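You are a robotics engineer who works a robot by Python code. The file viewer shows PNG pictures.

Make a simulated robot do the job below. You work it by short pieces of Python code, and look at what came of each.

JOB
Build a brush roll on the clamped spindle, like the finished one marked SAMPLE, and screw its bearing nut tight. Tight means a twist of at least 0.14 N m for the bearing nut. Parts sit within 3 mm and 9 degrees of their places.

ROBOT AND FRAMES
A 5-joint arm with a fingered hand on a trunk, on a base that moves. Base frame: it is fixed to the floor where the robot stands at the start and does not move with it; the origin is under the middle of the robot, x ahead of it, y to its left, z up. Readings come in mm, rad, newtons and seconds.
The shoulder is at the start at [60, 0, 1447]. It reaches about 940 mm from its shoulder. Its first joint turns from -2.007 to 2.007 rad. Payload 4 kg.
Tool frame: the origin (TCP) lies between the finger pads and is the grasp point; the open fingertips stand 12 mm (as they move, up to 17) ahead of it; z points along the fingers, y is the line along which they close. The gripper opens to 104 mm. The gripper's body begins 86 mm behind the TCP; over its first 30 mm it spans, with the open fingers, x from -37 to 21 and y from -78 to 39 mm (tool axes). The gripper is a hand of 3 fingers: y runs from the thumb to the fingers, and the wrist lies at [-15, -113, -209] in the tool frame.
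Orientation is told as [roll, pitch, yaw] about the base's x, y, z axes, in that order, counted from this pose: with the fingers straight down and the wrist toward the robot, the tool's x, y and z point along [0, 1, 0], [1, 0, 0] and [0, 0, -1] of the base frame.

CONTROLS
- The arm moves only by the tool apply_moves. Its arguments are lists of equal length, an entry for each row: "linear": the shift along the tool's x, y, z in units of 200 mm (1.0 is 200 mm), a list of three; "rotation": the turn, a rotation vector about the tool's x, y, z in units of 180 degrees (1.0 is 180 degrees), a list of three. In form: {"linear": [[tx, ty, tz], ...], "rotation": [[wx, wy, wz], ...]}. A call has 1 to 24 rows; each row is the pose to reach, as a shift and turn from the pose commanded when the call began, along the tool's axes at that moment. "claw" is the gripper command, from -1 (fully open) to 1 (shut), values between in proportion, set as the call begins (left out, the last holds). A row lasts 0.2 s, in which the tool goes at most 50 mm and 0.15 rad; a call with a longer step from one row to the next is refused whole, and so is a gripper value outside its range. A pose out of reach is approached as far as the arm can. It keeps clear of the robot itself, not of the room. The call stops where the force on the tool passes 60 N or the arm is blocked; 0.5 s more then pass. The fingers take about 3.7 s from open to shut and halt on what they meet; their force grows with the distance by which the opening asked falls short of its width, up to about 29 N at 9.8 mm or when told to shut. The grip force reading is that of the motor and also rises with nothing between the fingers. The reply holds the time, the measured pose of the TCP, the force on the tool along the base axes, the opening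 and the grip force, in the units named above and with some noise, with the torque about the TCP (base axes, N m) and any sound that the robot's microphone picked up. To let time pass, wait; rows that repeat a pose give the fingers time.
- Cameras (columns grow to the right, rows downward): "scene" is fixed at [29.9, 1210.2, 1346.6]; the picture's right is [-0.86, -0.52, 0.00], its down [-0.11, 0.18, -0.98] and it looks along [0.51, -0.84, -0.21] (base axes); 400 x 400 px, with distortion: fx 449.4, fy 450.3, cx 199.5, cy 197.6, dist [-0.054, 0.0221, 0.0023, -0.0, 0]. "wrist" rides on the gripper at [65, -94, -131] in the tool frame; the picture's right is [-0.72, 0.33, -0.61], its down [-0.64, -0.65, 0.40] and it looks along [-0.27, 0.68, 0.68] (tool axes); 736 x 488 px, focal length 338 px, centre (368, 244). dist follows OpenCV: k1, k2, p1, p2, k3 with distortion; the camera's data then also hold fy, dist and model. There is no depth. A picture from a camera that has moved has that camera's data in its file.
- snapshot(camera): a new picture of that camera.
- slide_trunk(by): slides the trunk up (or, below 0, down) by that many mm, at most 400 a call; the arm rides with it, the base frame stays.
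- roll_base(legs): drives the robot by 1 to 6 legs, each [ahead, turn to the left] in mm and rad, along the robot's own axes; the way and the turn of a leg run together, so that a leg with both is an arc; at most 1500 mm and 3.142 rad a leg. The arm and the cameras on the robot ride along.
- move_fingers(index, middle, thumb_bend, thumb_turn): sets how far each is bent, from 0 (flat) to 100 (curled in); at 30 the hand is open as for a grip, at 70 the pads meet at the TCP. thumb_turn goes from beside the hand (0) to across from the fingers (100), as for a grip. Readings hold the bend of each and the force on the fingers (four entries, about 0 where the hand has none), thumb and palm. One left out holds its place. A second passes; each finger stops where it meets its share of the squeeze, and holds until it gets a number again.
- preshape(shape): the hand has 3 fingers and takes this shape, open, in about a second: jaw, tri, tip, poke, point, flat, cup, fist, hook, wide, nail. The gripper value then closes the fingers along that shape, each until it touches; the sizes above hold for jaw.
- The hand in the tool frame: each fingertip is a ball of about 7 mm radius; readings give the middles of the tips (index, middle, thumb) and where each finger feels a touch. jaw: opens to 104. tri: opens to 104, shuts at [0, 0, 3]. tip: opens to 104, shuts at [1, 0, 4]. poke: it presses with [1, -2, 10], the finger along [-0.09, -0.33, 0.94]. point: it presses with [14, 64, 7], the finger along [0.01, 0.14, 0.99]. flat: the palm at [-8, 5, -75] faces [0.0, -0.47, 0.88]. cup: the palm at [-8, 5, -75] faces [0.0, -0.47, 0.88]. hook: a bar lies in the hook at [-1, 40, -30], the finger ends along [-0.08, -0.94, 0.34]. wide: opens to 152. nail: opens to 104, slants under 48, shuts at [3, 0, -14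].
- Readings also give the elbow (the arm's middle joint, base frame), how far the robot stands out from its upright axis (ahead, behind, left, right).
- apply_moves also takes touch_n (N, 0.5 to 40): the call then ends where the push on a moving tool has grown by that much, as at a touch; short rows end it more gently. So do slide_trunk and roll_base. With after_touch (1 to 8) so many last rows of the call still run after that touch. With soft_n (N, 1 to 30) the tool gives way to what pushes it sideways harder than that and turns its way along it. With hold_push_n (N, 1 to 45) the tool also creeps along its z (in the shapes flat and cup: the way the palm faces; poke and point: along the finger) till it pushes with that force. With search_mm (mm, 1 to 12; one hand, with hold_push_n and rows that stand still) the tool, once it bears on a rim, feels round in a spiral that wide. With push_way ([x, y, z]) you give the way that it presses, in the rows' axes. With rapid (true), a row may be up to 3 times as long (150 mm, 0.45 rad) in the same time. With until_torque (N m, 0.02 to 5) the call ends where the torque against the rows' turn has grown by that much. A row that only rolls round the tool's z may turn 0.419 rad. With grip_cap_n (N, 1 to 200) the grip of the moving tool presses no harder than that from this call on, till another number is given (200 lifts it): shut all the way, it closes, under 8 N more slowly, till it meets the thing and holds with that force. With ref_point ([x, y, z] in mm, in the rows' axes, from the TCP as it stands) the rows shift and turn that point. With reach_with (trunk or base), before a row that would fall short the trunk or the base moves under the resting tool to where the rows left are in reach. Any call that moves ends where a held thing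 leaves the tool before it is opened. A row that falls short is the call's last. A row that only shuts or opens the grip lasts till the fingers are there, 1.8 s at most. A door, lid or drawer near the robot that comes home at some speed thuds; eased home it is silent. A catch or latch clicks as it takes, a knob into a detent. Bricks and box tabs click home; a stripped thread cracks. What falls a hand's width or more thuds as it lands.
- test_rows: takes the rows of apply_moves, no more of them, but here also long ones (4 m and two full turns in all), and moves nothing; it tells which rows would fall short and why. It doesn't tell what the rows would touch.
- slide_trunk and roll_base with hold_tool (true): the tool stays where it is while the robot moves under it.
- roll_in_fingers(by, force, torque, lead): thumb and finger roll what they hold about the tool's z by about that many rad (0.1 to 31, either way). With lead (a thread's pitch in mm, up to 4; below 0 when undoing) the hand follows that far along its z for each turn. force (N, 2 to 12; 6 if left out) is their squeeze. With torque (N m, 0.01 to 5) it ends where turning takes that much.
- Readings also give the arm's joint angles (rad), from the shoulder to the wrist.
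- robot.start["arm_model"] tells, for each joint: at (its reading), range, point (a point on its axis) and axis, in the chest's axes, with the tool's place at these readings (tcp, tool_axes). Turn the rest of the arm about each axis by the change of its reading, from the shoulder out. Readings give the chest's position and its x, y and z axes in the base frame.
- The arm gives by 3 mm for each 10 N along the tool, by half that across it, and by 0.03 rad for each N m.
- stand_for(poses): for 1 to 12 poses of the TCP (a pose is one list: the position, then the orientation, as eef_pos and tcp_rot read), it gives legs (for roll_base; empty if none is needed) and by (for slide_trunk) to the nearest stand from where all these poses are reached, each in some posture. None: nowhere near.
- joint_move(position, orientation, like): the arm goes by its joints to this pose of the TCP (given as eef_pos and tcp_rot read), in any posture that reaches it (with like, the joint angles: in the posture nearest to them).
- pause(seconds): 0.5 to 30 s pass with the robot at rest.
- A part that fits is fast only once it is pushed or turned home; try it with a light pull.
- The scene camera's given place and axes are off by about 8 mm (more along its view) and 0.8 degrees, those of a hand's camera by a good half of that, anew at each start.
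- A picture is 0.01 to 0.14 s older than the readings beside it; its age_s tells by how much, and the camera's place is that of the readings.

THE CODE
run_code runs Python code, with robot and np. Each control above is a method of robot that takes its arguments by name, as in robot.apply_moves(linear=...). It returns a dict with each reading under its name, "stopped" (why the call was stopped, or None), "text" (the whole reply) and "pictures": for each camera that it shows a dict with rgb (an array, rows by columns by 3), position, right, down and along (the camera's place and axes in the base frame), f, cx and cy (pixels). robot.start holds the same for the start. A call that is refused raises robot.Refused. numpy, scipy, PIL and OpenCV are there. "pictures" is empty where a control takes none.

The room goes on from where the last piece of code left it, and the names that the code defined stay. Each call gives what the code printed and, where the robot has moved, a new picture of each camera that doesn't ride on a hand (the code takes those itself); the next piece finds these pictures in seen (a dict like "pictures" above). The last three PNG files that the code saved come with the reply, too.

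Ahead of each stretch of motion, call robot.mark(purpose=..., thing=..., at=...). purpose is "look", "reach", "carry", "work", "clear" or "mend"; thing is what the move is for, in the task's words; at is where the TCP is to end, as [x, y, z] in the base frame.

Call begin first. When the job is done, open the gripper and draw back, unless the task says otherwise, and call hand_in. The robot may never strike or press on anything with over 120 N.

Request:
begin()

```text
The code runs in /workdir/runs/start0.
time: 0.0
eef_pos: [334.3, 17.6, 1018.5]
tcp_rot: [0.006, 0.0, 0.002]
wrist_force: [-0.5, 0.2, -0.3]
moment: [0.01, 0.03, 0.03]
gripper_width: 103.8
grip_force: 0.0
shape: jaw
bend: [30.0, 30.0, 30.0, 97.0]
finger forces: [0.1, 0.1, 0.1, 0.0, 0.0, 0.1]
fingertips: [[6.2, 58.2, 2.8], [-11.0, 58.4, 3.7], [1.0, -59.0, 1.8]]
joint angles: [-0.01, 1.171, 0.0, 2.56, 0.0, -1.236, 0.009]
elbow: [384.8, 4.2, 1548.3]
trunk travel left (down, up): [-960.0, 30.0]
robot x, y, heading: [0.5, 1.4, 0.0]
stands out: [457.0, 286.0, 326.0, 326.0]
chest position: [-0.1, 1.1, 1447.5]
chest axes: [[1.0, 0.0, 0.0], [0.0, 1.0, -0.0001], [0.0, 0.0001, 1.0]]
at 0 s; pictures: scene
```

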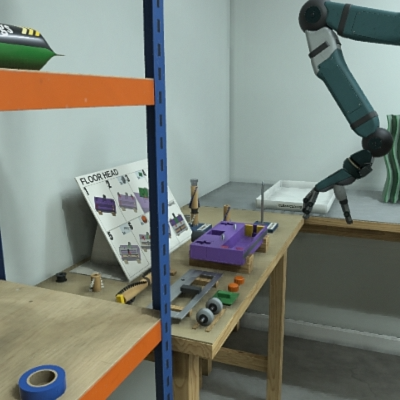

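```python
import numpy as np, cv2, pickle
from PIL import Image
print({k:v for k,v in robot.start.items() if k not in('pictures','text')})
w=robot.snapshot(camera='wrist'); print(w['text'])
p=w['pictures']['wrist']; print({k:v for k,v in p.items() if k!='rgb'})
Image.fromarray(p['rgb']).resize((1472,976),Image.LANCZOS).save('w0.png')
s=robot.snapshot(camera='scene')
ps=s['pictures']['scene']; print({k:v for k,v in ps.items() if k!='rgb'})
Image.fromarray(ps['rgb']).resize((1200,1200),Image.LANCZOS).save('s0.png')
```

```text
{'stopped': None, 'time': 0.0, 'eef_pos': [334.3, 17.6, 1018.5], 'tcp_rot': [0.006, 0.0, 0.002], 'wrist_force': [-0.5, 0.2, -0.3], 'moment': [0.01, 0.03, 0.03], 'gripper_width': 103.8, 'grip_force': 0.0, 'shape': 'jaw', 'bend': [30.0, 30.0, 30.0, 97.0], 'finger forces': [0.1, 0.1, 0.1, 0.0, 0.0, 0.1], 'fingertips': [[6.2, 58.2, 2.8], [-11.0, 58.4, 3.7], [1.0, -59.0, 1.8]], 'joint angles': [-0.01, 1.171, 0.0, 2.56, 0.0, -1.236, 0.009], 'elbow': [384.8, 4.2, 1548.3], 'trunk travel left (down, up)': [-960.0, 30.0], 'robot x, y, heading': [0.5, 1.4, 0.0], 'stands out': [457.0, 286.0, 326.0, 326.0], 'chest position': [-0.1, 1.1, 1447.5], 'chest axes': [[1.0, 0.0, 0.0], [0.0, 1.0, -0.0001], [0.0, 0.0001, 1.0]], 'arm_model': {'at': [-0.01065, 1.17129, 0.0, 2.56005, 0.0, -1.23552, 0.00873], 'range': [[-1.95477, 1.95477], [-0.31416, 2.70526], [0.0, 0.0], [0.03491, 2.56563], [0.0, 0.0], [-2.00713, 2.00713], [-3.00197, 3.00197]], 'point': [[60.0, -0.1, -99.9], [59.9, -0.1, 0.1], [153.7, 0.9, 39.7], [387.1, 3.3, 97.7], [355.1, 3.0, -17.4], [221.0, 1.6, -217.9], [263.1, 2.1, -273.8]], 'axis': [[0.0, 0.0001, -1.0], [-0.0106, 0.9999, 0.0001], [0.0, 0.0, 0.0], [-0.0106, 0.9999, 0.0001], [0.0, 0.0, 0.0], [-0.0106, 0.9999, 0.0001], [0.6018, 0.0064, -0.7986]], 'slides':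 [False, False, False, False, False, False, False], 'tcp': [334.4, 18.2, -427.0], 'tool_axes': [[-0.0036, 1.0, 0.0054], [1.0, 0.0036, 0.0], [0.0, 0.0054, -1.0]]}}
taken
{'position': array([ 240.8,   82.4, 1151. ]), 'right': array([ 0.3289, -0.7203,  0.6108]), 'down': array([-0.651 , -0.6415, -0.4059]), 'along': array([ 0.6842, -0.2641, -0.6799]), 'f': 337.6, 'cx': 368.0, 'cy': 244.0, 'age_s': 0.034}
{'position': array([  29.9, 1210.2, 1346.6]), 'right': array([-0.8551, -0.5184,  0.    ]), 'down': array([-0.1109,  0.1829, -0.9769]), 'along': array([ 0.5064, -0.8354, -0.2138]), 'f': 449.4, 'cx': 199.5, 'cy': 197.6, 'fy': 450.3, 'dist': array([-0.054 ,  0.0221,  0.0023, -0.    ,  0.    ]), 'model': 'radial', 'age_s': 0.096}
at 0 s; pictures: w0.png, s0.png
```

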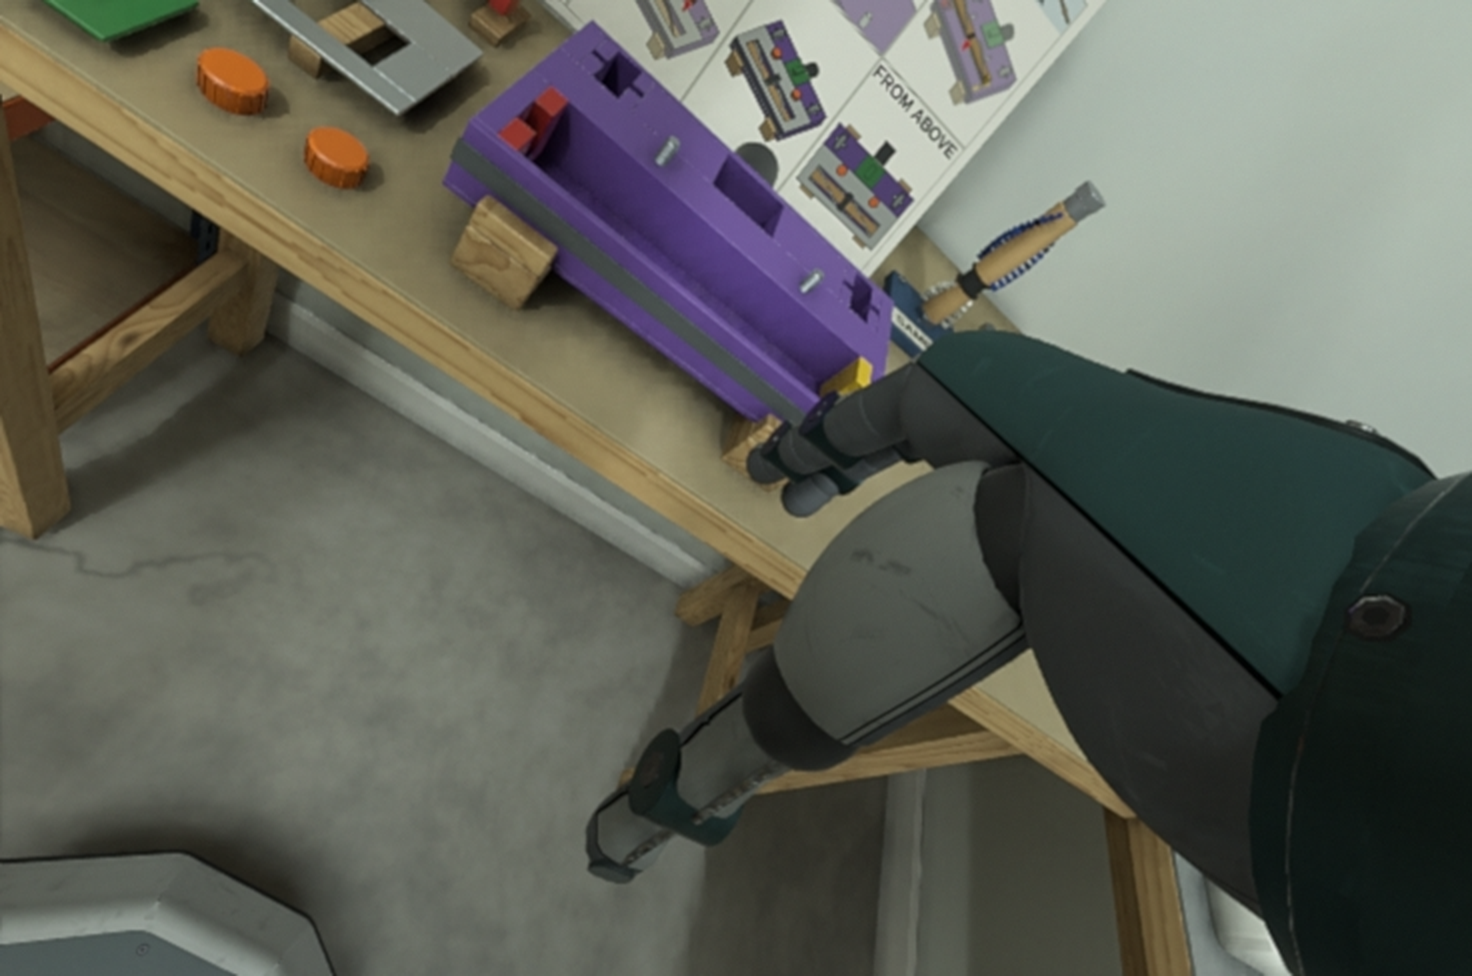

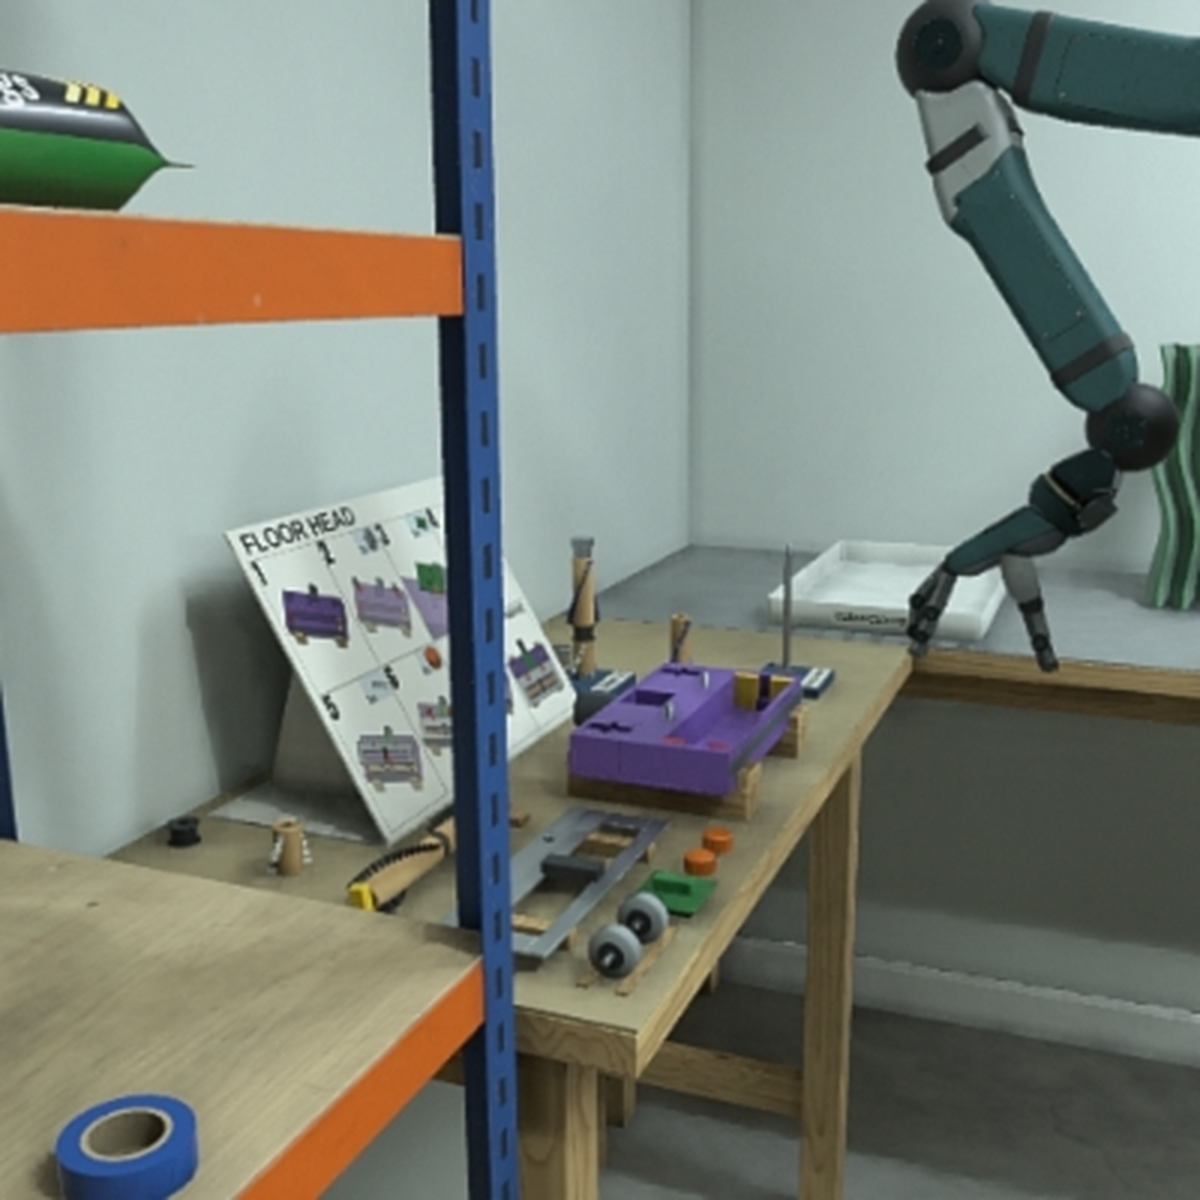

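```python
def snap(cam,n=6):
    ims=[];
    for i in range(n):
        p=robot.snapshot(camera=cam)['pictures'][cam]; ims.append(p['rgb'].astype(np.float32))
    q=dict(p); q['rgb']=np.clip(np.mean(ims,0),0,255).astype(np.uint8); q['f32']=np.mean(ims,0); return q
def crop(p,x0,y0,x1,y1,name,scale=None,grid=True,gamma=1.0):
    im=p['rgb'][y0:y1,x0:x1]
    if scale is None: scale=max(1,int(min(1300/(x1-x0),1000/(y1-y0))))
    im=cv2.resize(im,None,fx=scale,fy=scale,interpolation=cv2.INTER_CUBIC)
    if gamma!=1: im=(255*(im/255.)**gamma).astype(np.uint8)
    im=np.ascontiguousarray(im)
    if grid:
        st=10 if scale>=5 else (20 if scale>=3 else 50)
        for x in range((x0//st+1)*st,x1,st):
            X=int((x-x0+0.5)*scale); cv2.line(im,(X,0),(X,8),(255,255,0),1); cv2.putText(im,str(x),(X-12,20),0,0.4,(255,0,0),1)
        for y in range((y0//st+1)*st,y1,st):
            Y=int((y-y0+0.5)*scale); cv2.line(im,(0,Y),(8,Y),(255,255,0),1); cv2.putText(im,str(y),(10,Y+4),0,0.4,(255,0,0),1)
    Image.fromarray(im).save(name)
def ray(p,u,v):
    if 'dist' in p:
        K=np.array([[p['f'],0,p['cx']],[0,p['fy'],p['cy']],[0,0,1]])
        x,y=cv2.undistortPoints(np.array([[[u,v]]],float),K,np.array(p['dist']))[0,0]
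    else: x=(u-p['cx'])/p['f']; y=(v-p['cy'])/p['f']
    d=x*np.array(p['right'])+y*np.array(p['down'])+np.array(p['along']); return np.array(p['position'],float),d/np.linalg.norm(d)
def onz(p,u,v,z):
    o,d=ray(p,u,v); return o+d*(z-o[2])/d[2]
def tri(obs):
    A=np.zeros((3,3));b=np.zeros(3);rs=[ray(*o) for o in obs]
    for o,d in rs:
        M=np.eye(3)-np.outer(d,d);A+=M;b+=M@o
    X=np.linalg.solve(A,b); return X,[round(float(np.linalg.norm(np.cross(X-o,d))),1) for o,d in rs]
def proj(p,X):
    D=np.array(X,float)-p['position']; x=D@p['right']/(D@p['along']); y=D@p['down']/(D@p['along'])
    if 'dist' in p:
        k1,k2,p1,p2,k3=p['dist']; r2=x*x+y*y; k=1+k1*r2+k2*r2*r2
        x,y=x*k+2*p1*x*y+p2*(r2+2*x*x),y*k+p1*(r2+2*y*y)+2*p2*x*y
        return np.array([p['cx']+p['f']*x,p['cy']+p['fy']*y]).T
    return np.array([p['cx']+p['f']*x,p['cy']+p['f']*y]).T
np.set_printoptions(precision=3,suppress=True,linewidth=150)
S0=snap('scene',16); W0=snap('wrist',10)
crop(S0,175,165,295,255,'a.png'); crop(S0,40,250,180,330,'b.png'); crop(W0,420,70,580,200,'c.png')
```

```text
at 0 s; pictures: a.png, b.png, c.png
```

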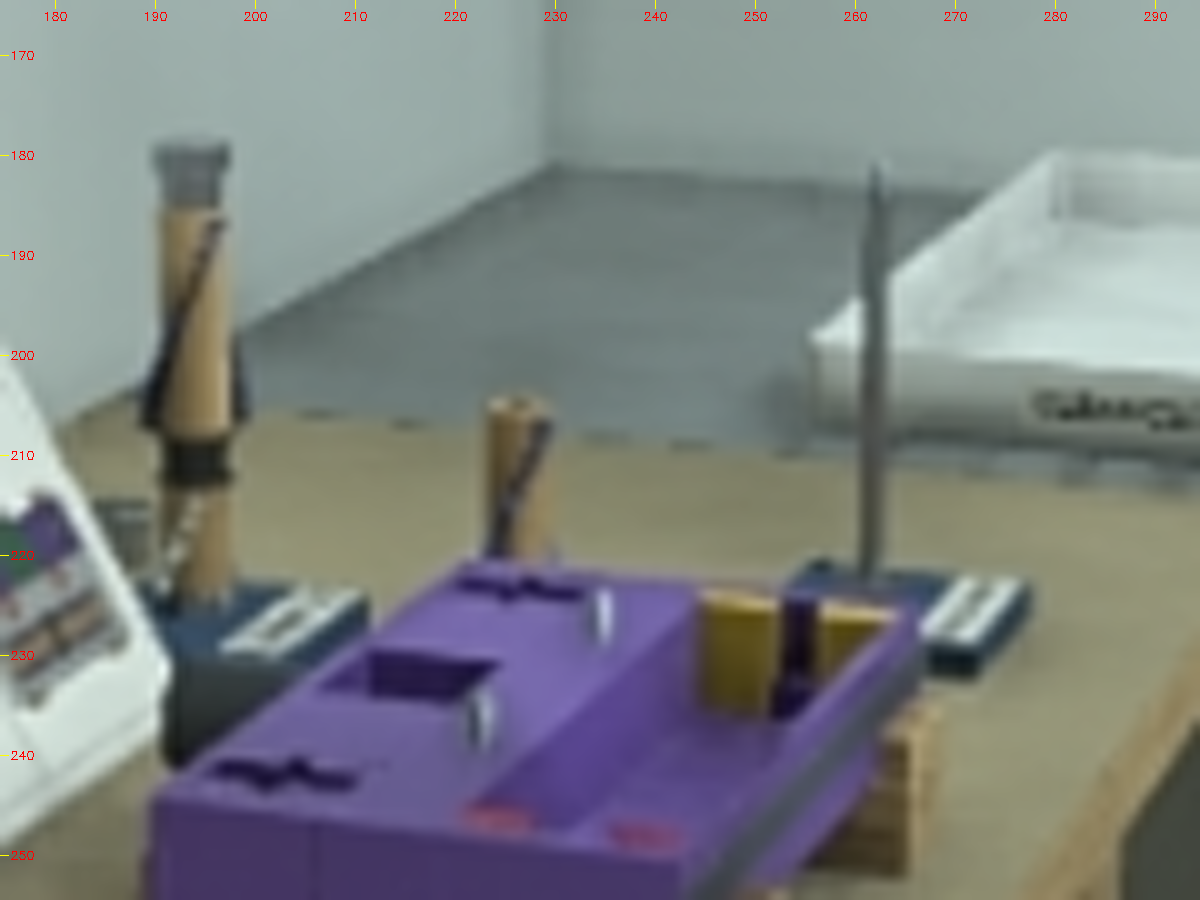

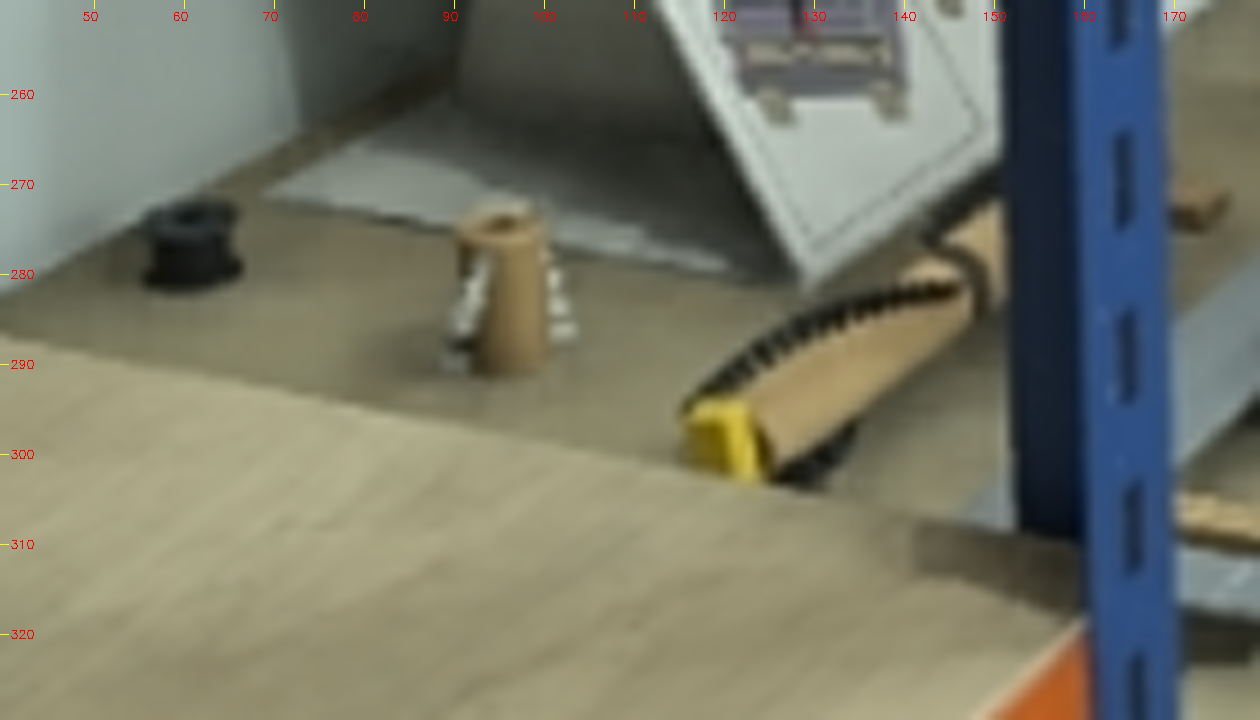

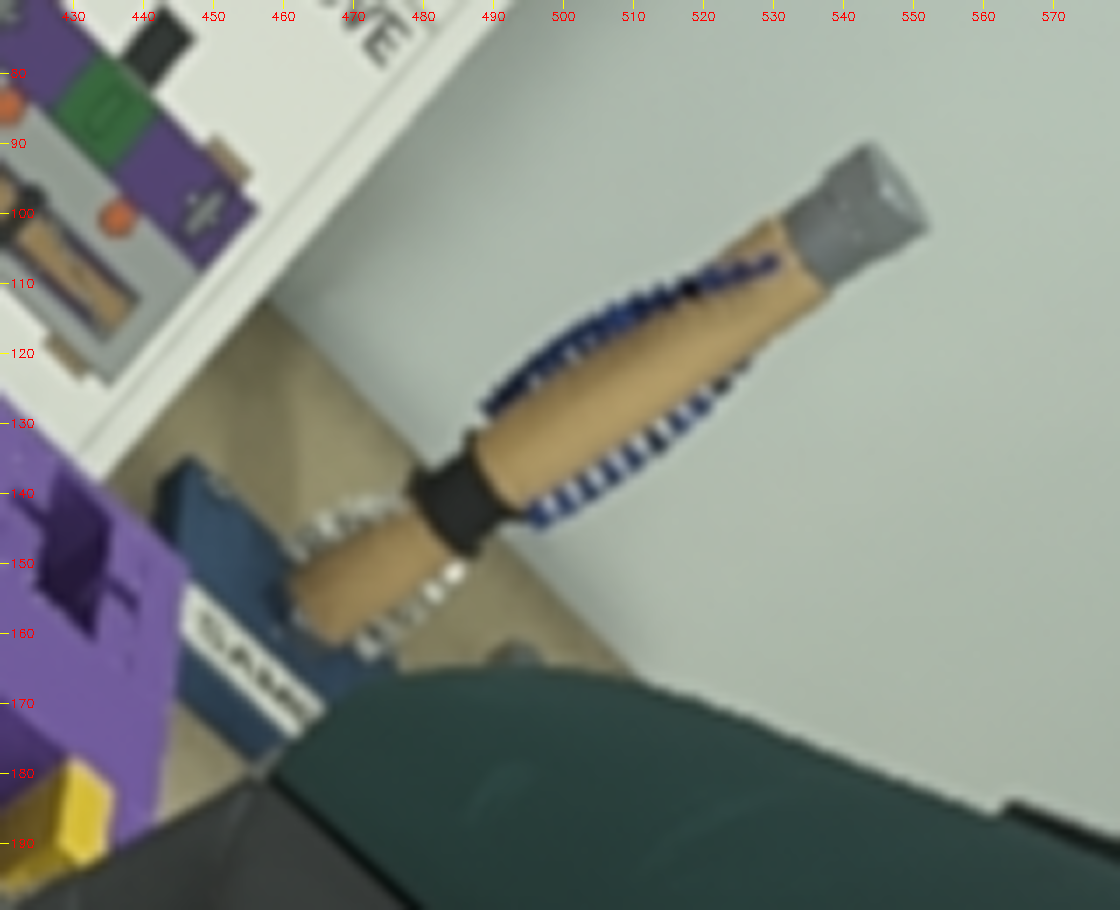

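```python
print('nut top',tri([(S0,193.6,179.5),(W0,548,96)]))
print('nut bot',tri([(S0,193.6,185.2),(W0,535,106)]))
print('pulley top',tri([(S0,194,207.8),(W0,491,137)]))
print('pulley bot',tri([(S0,194,212.8),(W0,483,142.8)]))
print('bottom',tri([(S0,194.3,224.5),(W0,465,156.5)]))
print('stud1',tri([(S0,222.7,234),(W0,337,70.5)]))
print('stud2',tri([(S0,234.7,223.5),(W0,408.5,136.5)]))
print('orange1',tri([(S0,239,277.7),(W0,169,75.5)]))
print('orange2',tri([(S0,233.2,284.7),(W0,117,37)]))
print('block corner',tri([(S0,250,273),(W0,259,154)]))
crop(S0,180,240,300,350,'a.png'); crop(W0,0,0,400,200,'b.png')
```

```text
nut top (array([ 858.125, -116.144, 1062.783]), [6.8, 6.8])
nut bot (array([ 858.354, -116.978, 1041.255]), [7.7, 7.7])
pulley top (array([ 853.652, -113.73 ,  960.035]), [8.1, 8.1])
pulley bot (array([ 853.564, -113.613,  942.382]), [7.4, 7.4])
bottom (array([ 852.593, -114.187,  900.134]), [6.4, 6.4])
stud1 (array([604.177, 129.917, 966.208]), [8.0, 8.0])
stud2 (array([619.793,  23.028, 967.498]), [9.7, 9.7])
orange1 (array([499.312, 232.171, 895.055]), [6.7, 6.7])
orange2 (array([492.525, 278.412, 894.681]), [6.4, 6.4])
block corner (array([516.364, 133.191, 873.415]), [3.0, 3.0])
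at 0 s; pictures: a.png, b.png
```

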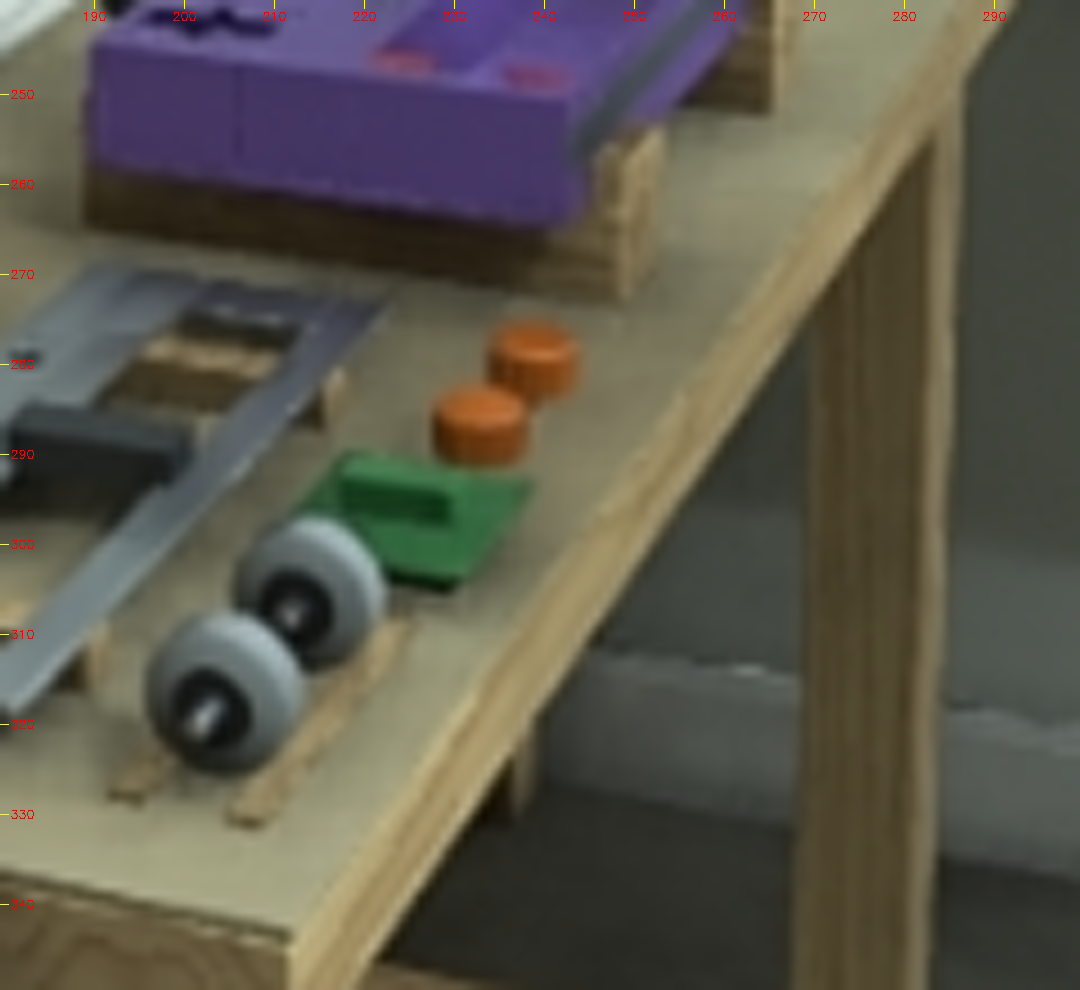

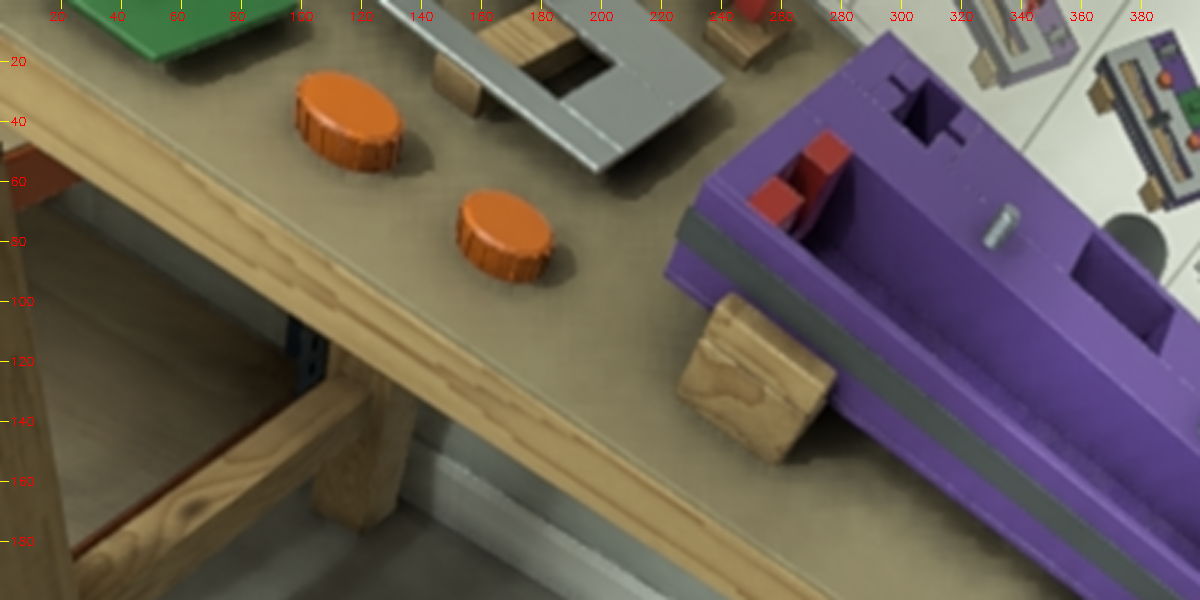

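```python
for nm,X in [('nut top',[858,-116,1062.8]),('stud',[604,130,966]),('or',[499,232,895])]:
    print(nm,proj(S0,X),proj(W0,X))
for zt in (873,880,887):
    print(zt)
    print(' spindle',onz(S0,261.5,222.5,zt+15))
    print(' long top',onz(S0,226.5,205,zt+81))
    print(' short',onz(S0,96.3,290,zt), onz(S0,95.5,274,zt+42))
    print(' pulley',onz(S0,61,280,zt))
    print(' nut',onz(S0,186.5,215,zt+22))
    print(' edge',onz(S0,212,344,zt),onz(S0,287,240,zt),onz(S0,303,216,zt))
    print(' wall',onz(S0,40,282,zt),onz(S0,88,256,zt),onz(S0,186,205,zt))
    print(' sign',onz(S0,129,282,zt),onz(S0,69,271,zt),onz(S0,191,234,zt))
print(tri([(S0,186.5,215),(W0,493,164)]))
am=robot.start['arm_model']
```

```text
nut top [193.67  181.398] [552.4    93.261]
stud [223.848 236.671] [342.027  64.904]
or [240.808 279.757] [173.602  70.271]
873
 spindle [ 684.336 -325.556  888.   ]
 long top [ 804.001 -264.813  954.   ]
 short [807.039 435.912 873.   ] [809.305 433.328 915.   ]
 pulley [934.315 438.233 873.   ]
 nut [ 975.771 -250.014  895.   ]
 edge [426.912 507.323 873.   ] [ 539.494 -213.234  873.   ] [ 598.137 -558.82   873.   ]
 wall [971.701 477.488 873.   ] [1009.57   261.578  873.   ] [1122.492 -472.834  873.   ]
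 sign [769.22  352.215 873.   ] [965.245 380.879 873.   ] [ 860.794 -101.493  873.   ]
880
 spindle [ 674.347 -302.114  895.   ]
 long top [ 790.199 -238.514  961.   ]
 short [795.553 447.356 880.   ] [796.664 445.927 922.   ]
 pulley [920.948 449.643 880.   ]
 nut [ 961.11 -227.38  902.  ]
 edge [421.044 517.712 880.   ] [ 531.962 -192.195  880.   ] [ 589.738 -532.674  880.   ]
 wall [957.781 488.318 880.   ] [995.091 275.599 880.   ] [1106.343 -447.958  880.   ]
 sign [758.293 364.896 880.   ] [951.42  393.136 880.   ] [848.513 -82.106 880.   ]
887
 spindle [ 664.358 -278.673  902.   ]
 long top [ 776.397 -212.215  968.   ]
 short [784.066 458.801 887.   ] [784.023 458.527 929.   ]
 pulley [907.58  461.053 887.   ]
 nut [ 946.448 -204.746  909.   ]
 edge [415.176 528.101 887.   ] [ 524.43  -171.156  887.   ] [ 581.339 -506.527  887.   ]
 wall [943.861 499.148 887.   ] [980.611 289.62  887.   ] [1090.194 -423.082  887.   ]
 sign [747.365 377.577 887.   ] [937.595 405.394 887.   ] [836.232 -62.719 887.   ]
(array([ 934.877, -190.994,  903.368]), [10.2, 10.2])
at 0 s; pictures: none, as the robot has not moved
```

```python
from scipy.spatial.transform import Rotation as Ro
from scipy.optimize import least_squares
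print('leg FL',onz(W0,17,269,0),onz(W0,34,256,0),'leg BL',onz(W0,122,176,0),'skirting',onz(W0,135,166,0),onz(W0,340,295,0))
for h in (200,300,400): print(h,'base',onz(W0,0,430,h),onz(W0,93,427,h),onz(W0,155,459,h),onz(W0,166,487,h))
print('rack post', [onz(S0,160,320,z) for z in (950,1000,1050,1100)])
print('sign top', [onz(S0,75,177,z) for z in (1100,1130,1160)])
R0=np.array([[0,1,0],[1,0,0],[0,0,-1.]]).T
def Rof(rpy): return Ro.from_euler('xyz',rpy).as_matrix()@R0
def rpyof(R): return Ro.from_matrix(R@R0.T).as_euler('xyz')
def fk_chest(q):
    P=np.array(am['tcp'],float); R=np.array(am['tool_axes']).T
    pts=[np.array(p,float) for p in am['point']]
    for i in (6,5,3,1,0):
        a=np.array(am['axis'][i]); a=a/np.linalg.norm(a); c=np.array(am['point'][i])
        M=Ro.from_rotvec(a*(q[i]-am['at'][i])).as_matrix()
        P=c+M@(P-c); R=M@R
        for j in range(i+1,7): pts[j]=c+M@(pts[j]-c)
    return P,R,pts
print(Rof(robot.start['tcp_rot']).T)
print(fk_chest([0,0,0,0,0,0,0]))
def az(sh,P): 
    d=np.array(P[:2])-np.array(sh[:2]); return np.arctan2(d[1],d[0])-np.arcsin(15/np.linalg.norm(d))
sh=[250,110]
Ps=[[795,447,910],[921,450,890],[674,-302,920],[674,-302,1150],[790,-238,950],[950,-210,895]]
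print(robot.stand_for(poses=[P+[0,0,az(sh,P)] for P in Ps]))
```

```text
leg FL [492.426 456.612  -0.   ] [538.312 459.725   0.   ] leg BL [875.942 512.667   0.   ] skirting [934.837 517.866   0.   ] [1052.697 -355.497    0.   ]
200 base [220.812 183.981 200.   ] [283.948  65.322 200.   ] [285.414 -74.344 200.   ] [ 254.184 -127.248  200.   ]
300 base [222.914 173.3   300.   ] [279.411  67.118 300.   ] [280.722 -57.862 300.   ] [ 252.777 -105.203  300.   ]
400 base [225.016 162.618 400.   ] [274.874  68.914 400.   ] [276.031 -41.38  400.   ] [251.37  -83.158 400.   ]
rack post [array([485.673, 598.837, 950.   ]), array([ 428.213,  675.912, 1000.   ]), array([ 370.753,  752.988, 1050.   ]), array([ 313.293,  830.063, 1100.   ])]
sign top [array([1125.199,  187.765, 1100.   ]), array([ 991.951,  312.149, 1130.   ]), array([ 858.703,  436.533, 1160.   ])]
[[-0.002  1.     0.006]
 [ 1.     0.002  0.   ]
 [-0.     0.006 -1.   ]]
(array([ 95.064,  14.846, 929.529]), array([[-0.   , -0.799,  0.602],
       [ 1.   , -0.   , -0.   ],
       [ 0.   ,  0.602,  0.799]]), [array([ 60. ,  -0.1, -99.9]), array([59.9  , -0.099,  0.1  ]), array([ 59.905,  -0.1  , 101.921]), array([ 97.262,  -0.194, 339.513]), array([ 59.845,  -0.175, 452.968]), array([ 59.791,  -0.198, 694.184]), array([ 59.808,  -0.157, 764.166])])
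{'stopped': None, 'text': 'legs: [[0.0, 0.588], [270.4, 0.0], [0.0, -1.635]]\nby: -300.0', 'legs': [[0.0, 0.588], [270.4, 0.0], [0.0, -1.635]], 'by': -300.0, 'pictures': {}}
at 0 s; pictures: scene
```

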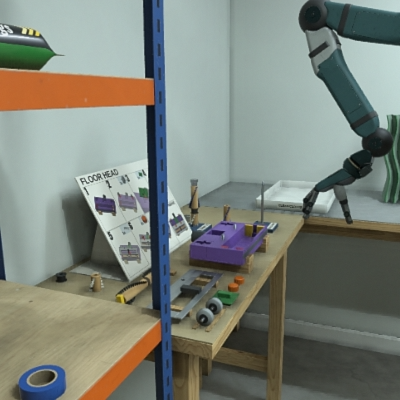

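```python
LAST=dict(robot.start)
def upd(r,show=True):
    global LAST
    if 'eef_pos' in r: LAST=r
    if show:
        print({k:r.get(k) for k in ('stopped','time','eef_pos','tcp_rot','wrist_force','moment','gripper_width','grip_force','finger forces','fingertips','joint angles')})
        ex=[l for l in r['text'].split('\n') if l.split(':')[0] not in robot.start]
        if ex: print('   ',ex)
    return r
def chest():
    return np.array(LAST['chest position']),np.array(LAST['chest axes']).T
def shoulder():
    c,A=chest(); return c+A@np.array([60,0,0.])
A_T=np.array([0,0.6018,0.7986]); W_T=np.array([-15.0,-113.4,-209.1])
def Rarm(phi,dth=0.):
    # tool axes in the arm plane frame (forward,left,up); closing line level when dth=0
    th=np.arctan2(0.6018,0.7986*np.cos(phi))+dth
    a=np.array([np.sin(th),0,-np.cos(th)]); n=np.array([np.cos(th),0,np.sin(th)]); s=np.array([0,1.,0])
    m=n*np.cos(phi)+s*np.sin(phi)
    y=0.6018*a+0.7986*m; z=0.7986*a-0.6018*m; y/=np.linalg.norm(y); z/=np.linalg.norm(z)
    return np.array([np.cross(y,z),y,z]).T
def Rz(a): return Ro.from_euler('z',a).as_matrix()
def poseR(P,phi,dth=0.,sh=None):
    sh=shoulder() if sh is None else sh
    Ra=Rarm(phi,dth); off=-(Ra@W_T)
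    d=np.array(P[:2])-np.array(sh[:2]); a=np.arctan2(d[1],d[0])-np.arcsin(off[1]/np.linalg.norm(d))
    return Rz(a)@Ra
def cur(): return np.array(LAST['eef_pos'],float),Rof(LAST['tcp_rot'])
def curpar():
    P,R=cur(); a=R@A_T; azm=np.arctan2(*(P+R@W_T-shoulder())[[1,0]]); Ra=Rz(-azm)@R; a=Ra@A_T
    th=np.arctan2(a[0],-a[2]); m=Ra@np.array([0,0.7986,-0.6018]); n=np.array([np.cos(th),0,np.sin(th)])
    phi=np.arctan2(m[1],m@n); return phi,th-np.arctan2(0.6018,0.7986*np.cos(phi))
def torows(poses):
    P0,R0_=cur()
    return dict(linear=[(R0_.T@(P-P0)/200).tolist() for P,R in poses],rotation=[(Ro.from_matrix(R0_.T@R).as_rotvec()/np.pi).tolist() for P,R in poses])
from scipy.interpolate import PchipInterpolator
def plan(way,v=38,w=0.12,polar=True,nmin=2,ease=True):
    # way: list of (P,phi,dth); a flowing path through them on the arm's own 5-joint manifold
    sh=shoulder(); P0,R0_=cur(); ph,dt=curpar()
    pts=[(P0,ph,dt)]+[(np.array(P,float),a,b) for P,a,b in way]
    def enc(P,a,b):
        d=P-sh
        return [np.arctan2(d[1],d[0]),np.hypot(d[0],d[1]),P[2],a,b] if polar else [*P,a,b]
    def dec(e):
        P=np.array([sh[0]+e[1]*np.cos(e[0]),sh[1]+e[1]*np.sin(e[0]),e[2]]) if polar else np.array(e[:3])
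        return P,poseR(P,e[3],e[4],sh)
    def cost(p,q): return max(np.linalg.norm(p[0]-q[0])/v,Ro.from_matrix(p[1].T@q[1]).magnitude()/w,1e-6)
    E=np.array([enc(*p) for p in pts]); D=[dec(e) for e in E]
    t=np.r_[0,np.cumsum([cost(D[i],D[i+1]) for i in range(len(D)-1)])]
    f=PchipInterpolator(t,E); tt=np.linspace(0,t[-1],300); DD=[dec(e) for e in f(tt)]
    s=np.r_[0,np.cumsum([cost(DD[i],DD[i+1]) for i in range(299)])]
    n=nmin
    while True:
        sp=np.array([min(1,(i+1)/2.5,(n-i)/2.5) if ease else 1. for i in range(n)])
        if s[-1]*sp.max()/sp.sum()<=1: break
        n+=1
    ss=np.cumsum(sp)/sp.sum()*s[-1]
    return [dec(e) for e in f(np.interp(ss,s,tt))]
def go(way,v=38,w=0.12,polar=True,nmin=2,ease=True,**kw):
    poses=plan(way,v,w,polar,nmin,ease)
    for i in range(0,len(poses),24):
        r=upd(robot.apply_moves(**torows(poses[i:i+24]),**kw))
        if r['stopped']: break
    return r
VIEWS={}
def look(name,n=6):
    p=snap('wrist',n); p['P'],p['R']=cur(); p['state']={k:v for k,v in LAST.items() if k not in('pictures',)}; VIEWS[name]=p; return p
W0['P'],W0['R']=cur(); W0['state']={k:v for k,v in LAST.items() if k!='pictures'}; VIEWS['W0']=W0
print(curpar(),shoulder())
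rad=np.radians
P1=shoulder()+np.array([410*np.cos(rad(-19)),410*np.sin(rad(-19)),0]);P1[2]=1150
ps_=plan([(P1,rad(50),0)]); print(len(ps_),P1,ps_[-1][1])
print(robot.test_rows(**torows(ps_))['text'])
CAMP=np.array([65,-94,-131.]); CAMR=W0['R'].T@np.array([W0['right'],W0['down'],W0['along']]).T
print(W0['R'].T@(W0['position']-W0['P']),CAMR.T)
def vcam(P,R):
    M=R@CAMR; return dict(position=P+R@CAMP,right=M[:,0],down=M[:,1],along=M[:,2],f=337.6,cx=368.,cy=244.)
c=vcam(*ps_[-1]); print(c['position'])
for nm,X in dict(sp=[674,-302,895],spt=[674,-302,1060],lng=[790,-238,920],nut=[950,-210,890],sam=[853,-114,900]).items(): print(nm,proj(c,X))
```

```text
(np.float64(-0.0021074333598256915), np.float64(-4.719038273481857e-07)) [  59.9    1.1 1447.5]
8 [ 447.563 -132.383 1150.   ] [[-0.293  0.933  0.21 ]
 [ 0.758  0.361 -0.544]
 [-0.583  0.    -0.813]]
would fall short: row 2 (row 2: joint 3 at its end (1 is at the shoulder); short by 20.0 mm and 0.07 rad; another posture of the arm reaches the last pose; with reach_with the robot looks for a place from which the rows are in reach)
fingertips at the last pose, as now bent (base frame): [[501.0, -107.0, 1145.0], [507.0, -121.0, 1154.0], [393.0, -154.0, 1149.0]]
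[  65.781  -93.37  -132.108] [[-0.717  0.327 -0.615]
 [-0.643 -0.652  0.402]
 [-0.27   0.684  0.678]]
[ 313.292  -45.828 1218.568]
sp [280.986 311.755]
spt [380.698 327.257]
lng [326.591 247.802]
nut [349.211 209.415]
sam [325.117 171.067]
at 0 s; pictures: scene
```

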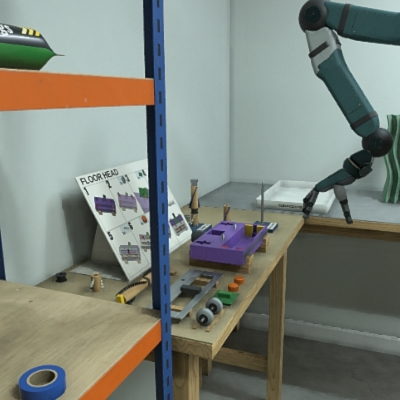

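```python
def wd(poses): return [round(float(np.linalg.norm(P+R@W_T-shoulder()))) for P,R in poses]
def pol(a,r,z): 
    s=shoulder(); return np.array([s[0]+r*np.cos(rad(a)),s[1]+r*np.sin(rad(a)),z])
way=[(pol(-12,375,1065),rad(24),0),(pol(-29,450,1125),rad(50),0)]
ps_=plan(way); print(wd(ps_)); t=robot.test_rows(**torows(ps_))['text']; print(t)
if 'short' not in t.split('\n')[0] or 'none' in t.split('\n')[0]:
    robot.mark(purpose='reach',thing='short brush sleeve',at=[795,447,912])
    upd(robot.preshape(shape='tip'))
    go(way)
    W1=look('W1',10); crop(W1,0,0,736,488,'a.png',scale=2)
```

```text
[276, 284, 294, 304, 312, 318, 323, 326, 326, 326]
every row is in reach
fingertips at the last pose, as now bent (base frame): [[510.0, -202.0, 1120.0], [514.0, -216.0, 1129.0], [396.0, -229.0, 1124.0]]
{'stopped': None, 'time': 0.9, 'eef_pos': [334.3, 17.6, 1018.5], 'tcp_rot': [0.006, 0.0, 0.002], 'wrist_force': [0.5, 1.3, 0.0], 'moment': [0.03, 0.01, 0.04], 'gripper_width': 103.4, 'grip_force': 0.1, 'finger forces': [0.1, 0.1, 0.0, 0.1, 0.0, 0.0], 'fingertips': [[1.4, 58.1, 2.6], [-9.1, -3.3, -41.9], [1.0, -59.0, 1.8]], 'joint angles': [-0.01, 1.171, 0.0, 2.56, 0.0, -1.236, 0.009]}
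{'stopped': None, 'time': 3.5, 'eef_pos': [454.5, -215.6, 1125.4], 'tcp_rot': [-0.62, 0.0, 0.192], 'wrist_force': [-0.1, -0.2, -0.5], 'moment': [0.0, -0.01, -0.03], 'gripper_width': 103.9, 'grip_force': 0.1, 'finger forces': [0.0, 0.0, 0.1, 0.0, 0.0, 0.1], 'fingertips': [[0.2, 58.1, 2.2], [-9.8, -4.3, -47.4], [0.3, -60.2, 2.5]], 'joint angles': [0.464, 0.785, 0.0, 2.388, 0.0, -0.895, -0.869]}
    ["joints allow a turn about the tool's z of: [0.0, 0.0]"]
at 4 s; pictures: scene, a.png
```

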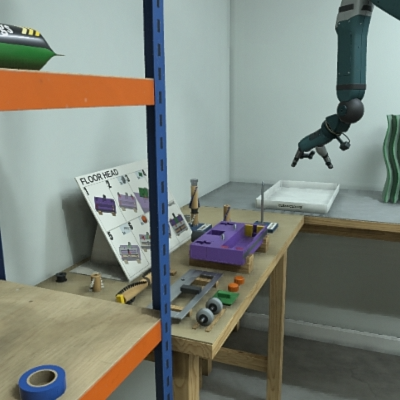

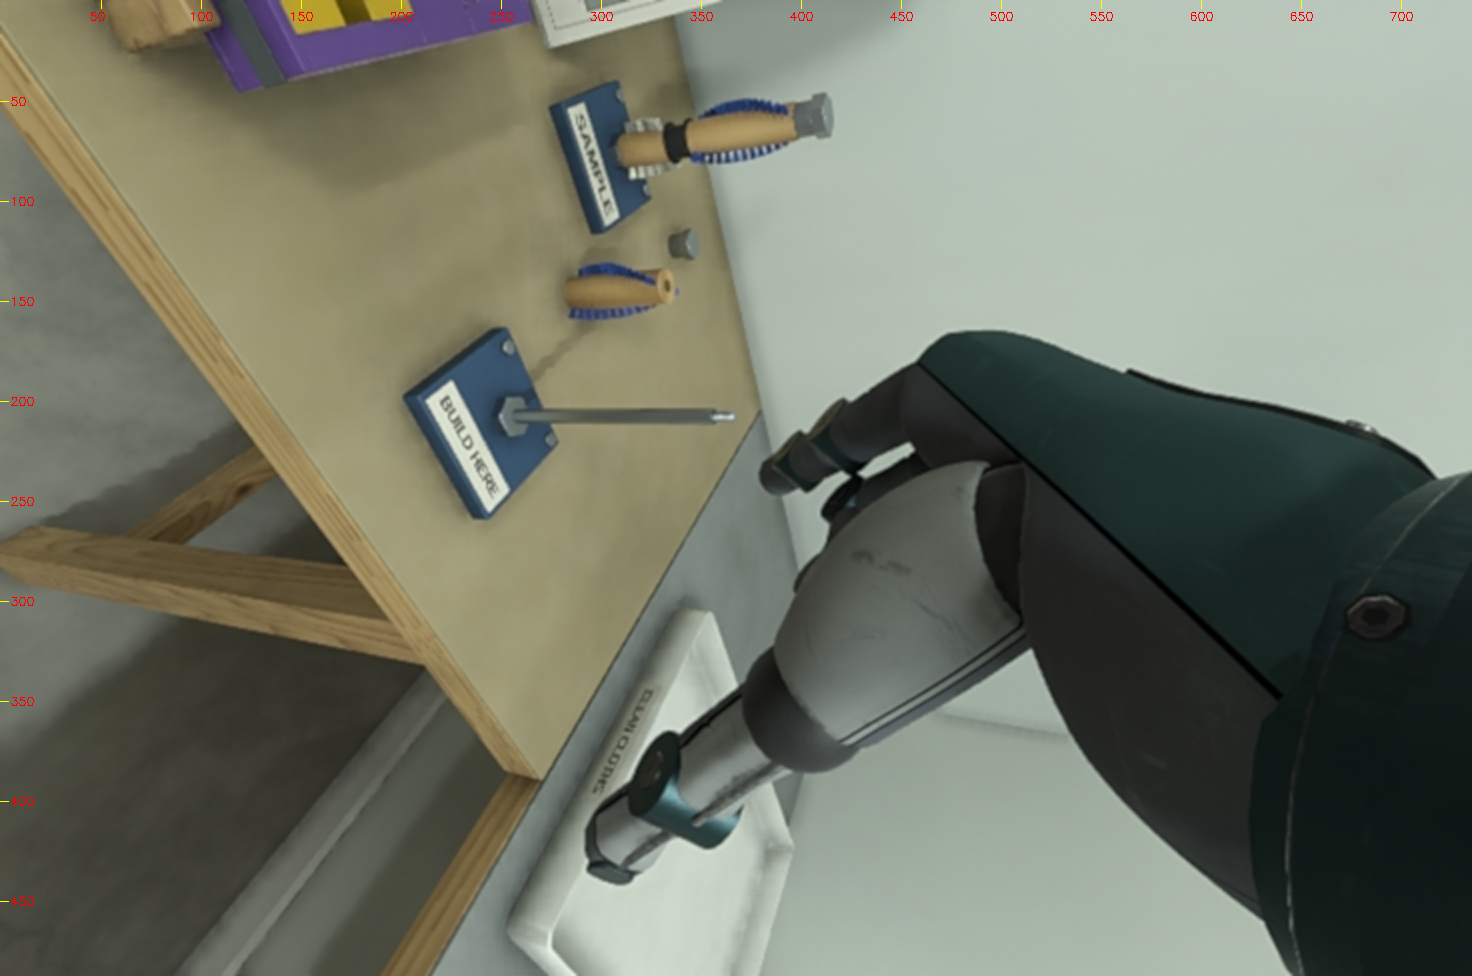

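```python
S1=snap('scene',10)
crop(W1,265,30,425,170,'a.png'); crop(W1,195,155,375,265,'b.png'); crop(S1,270,70,390,200,'c.png')
```

```text
at 4 s; pictures: a.png, b.png, c.png
```

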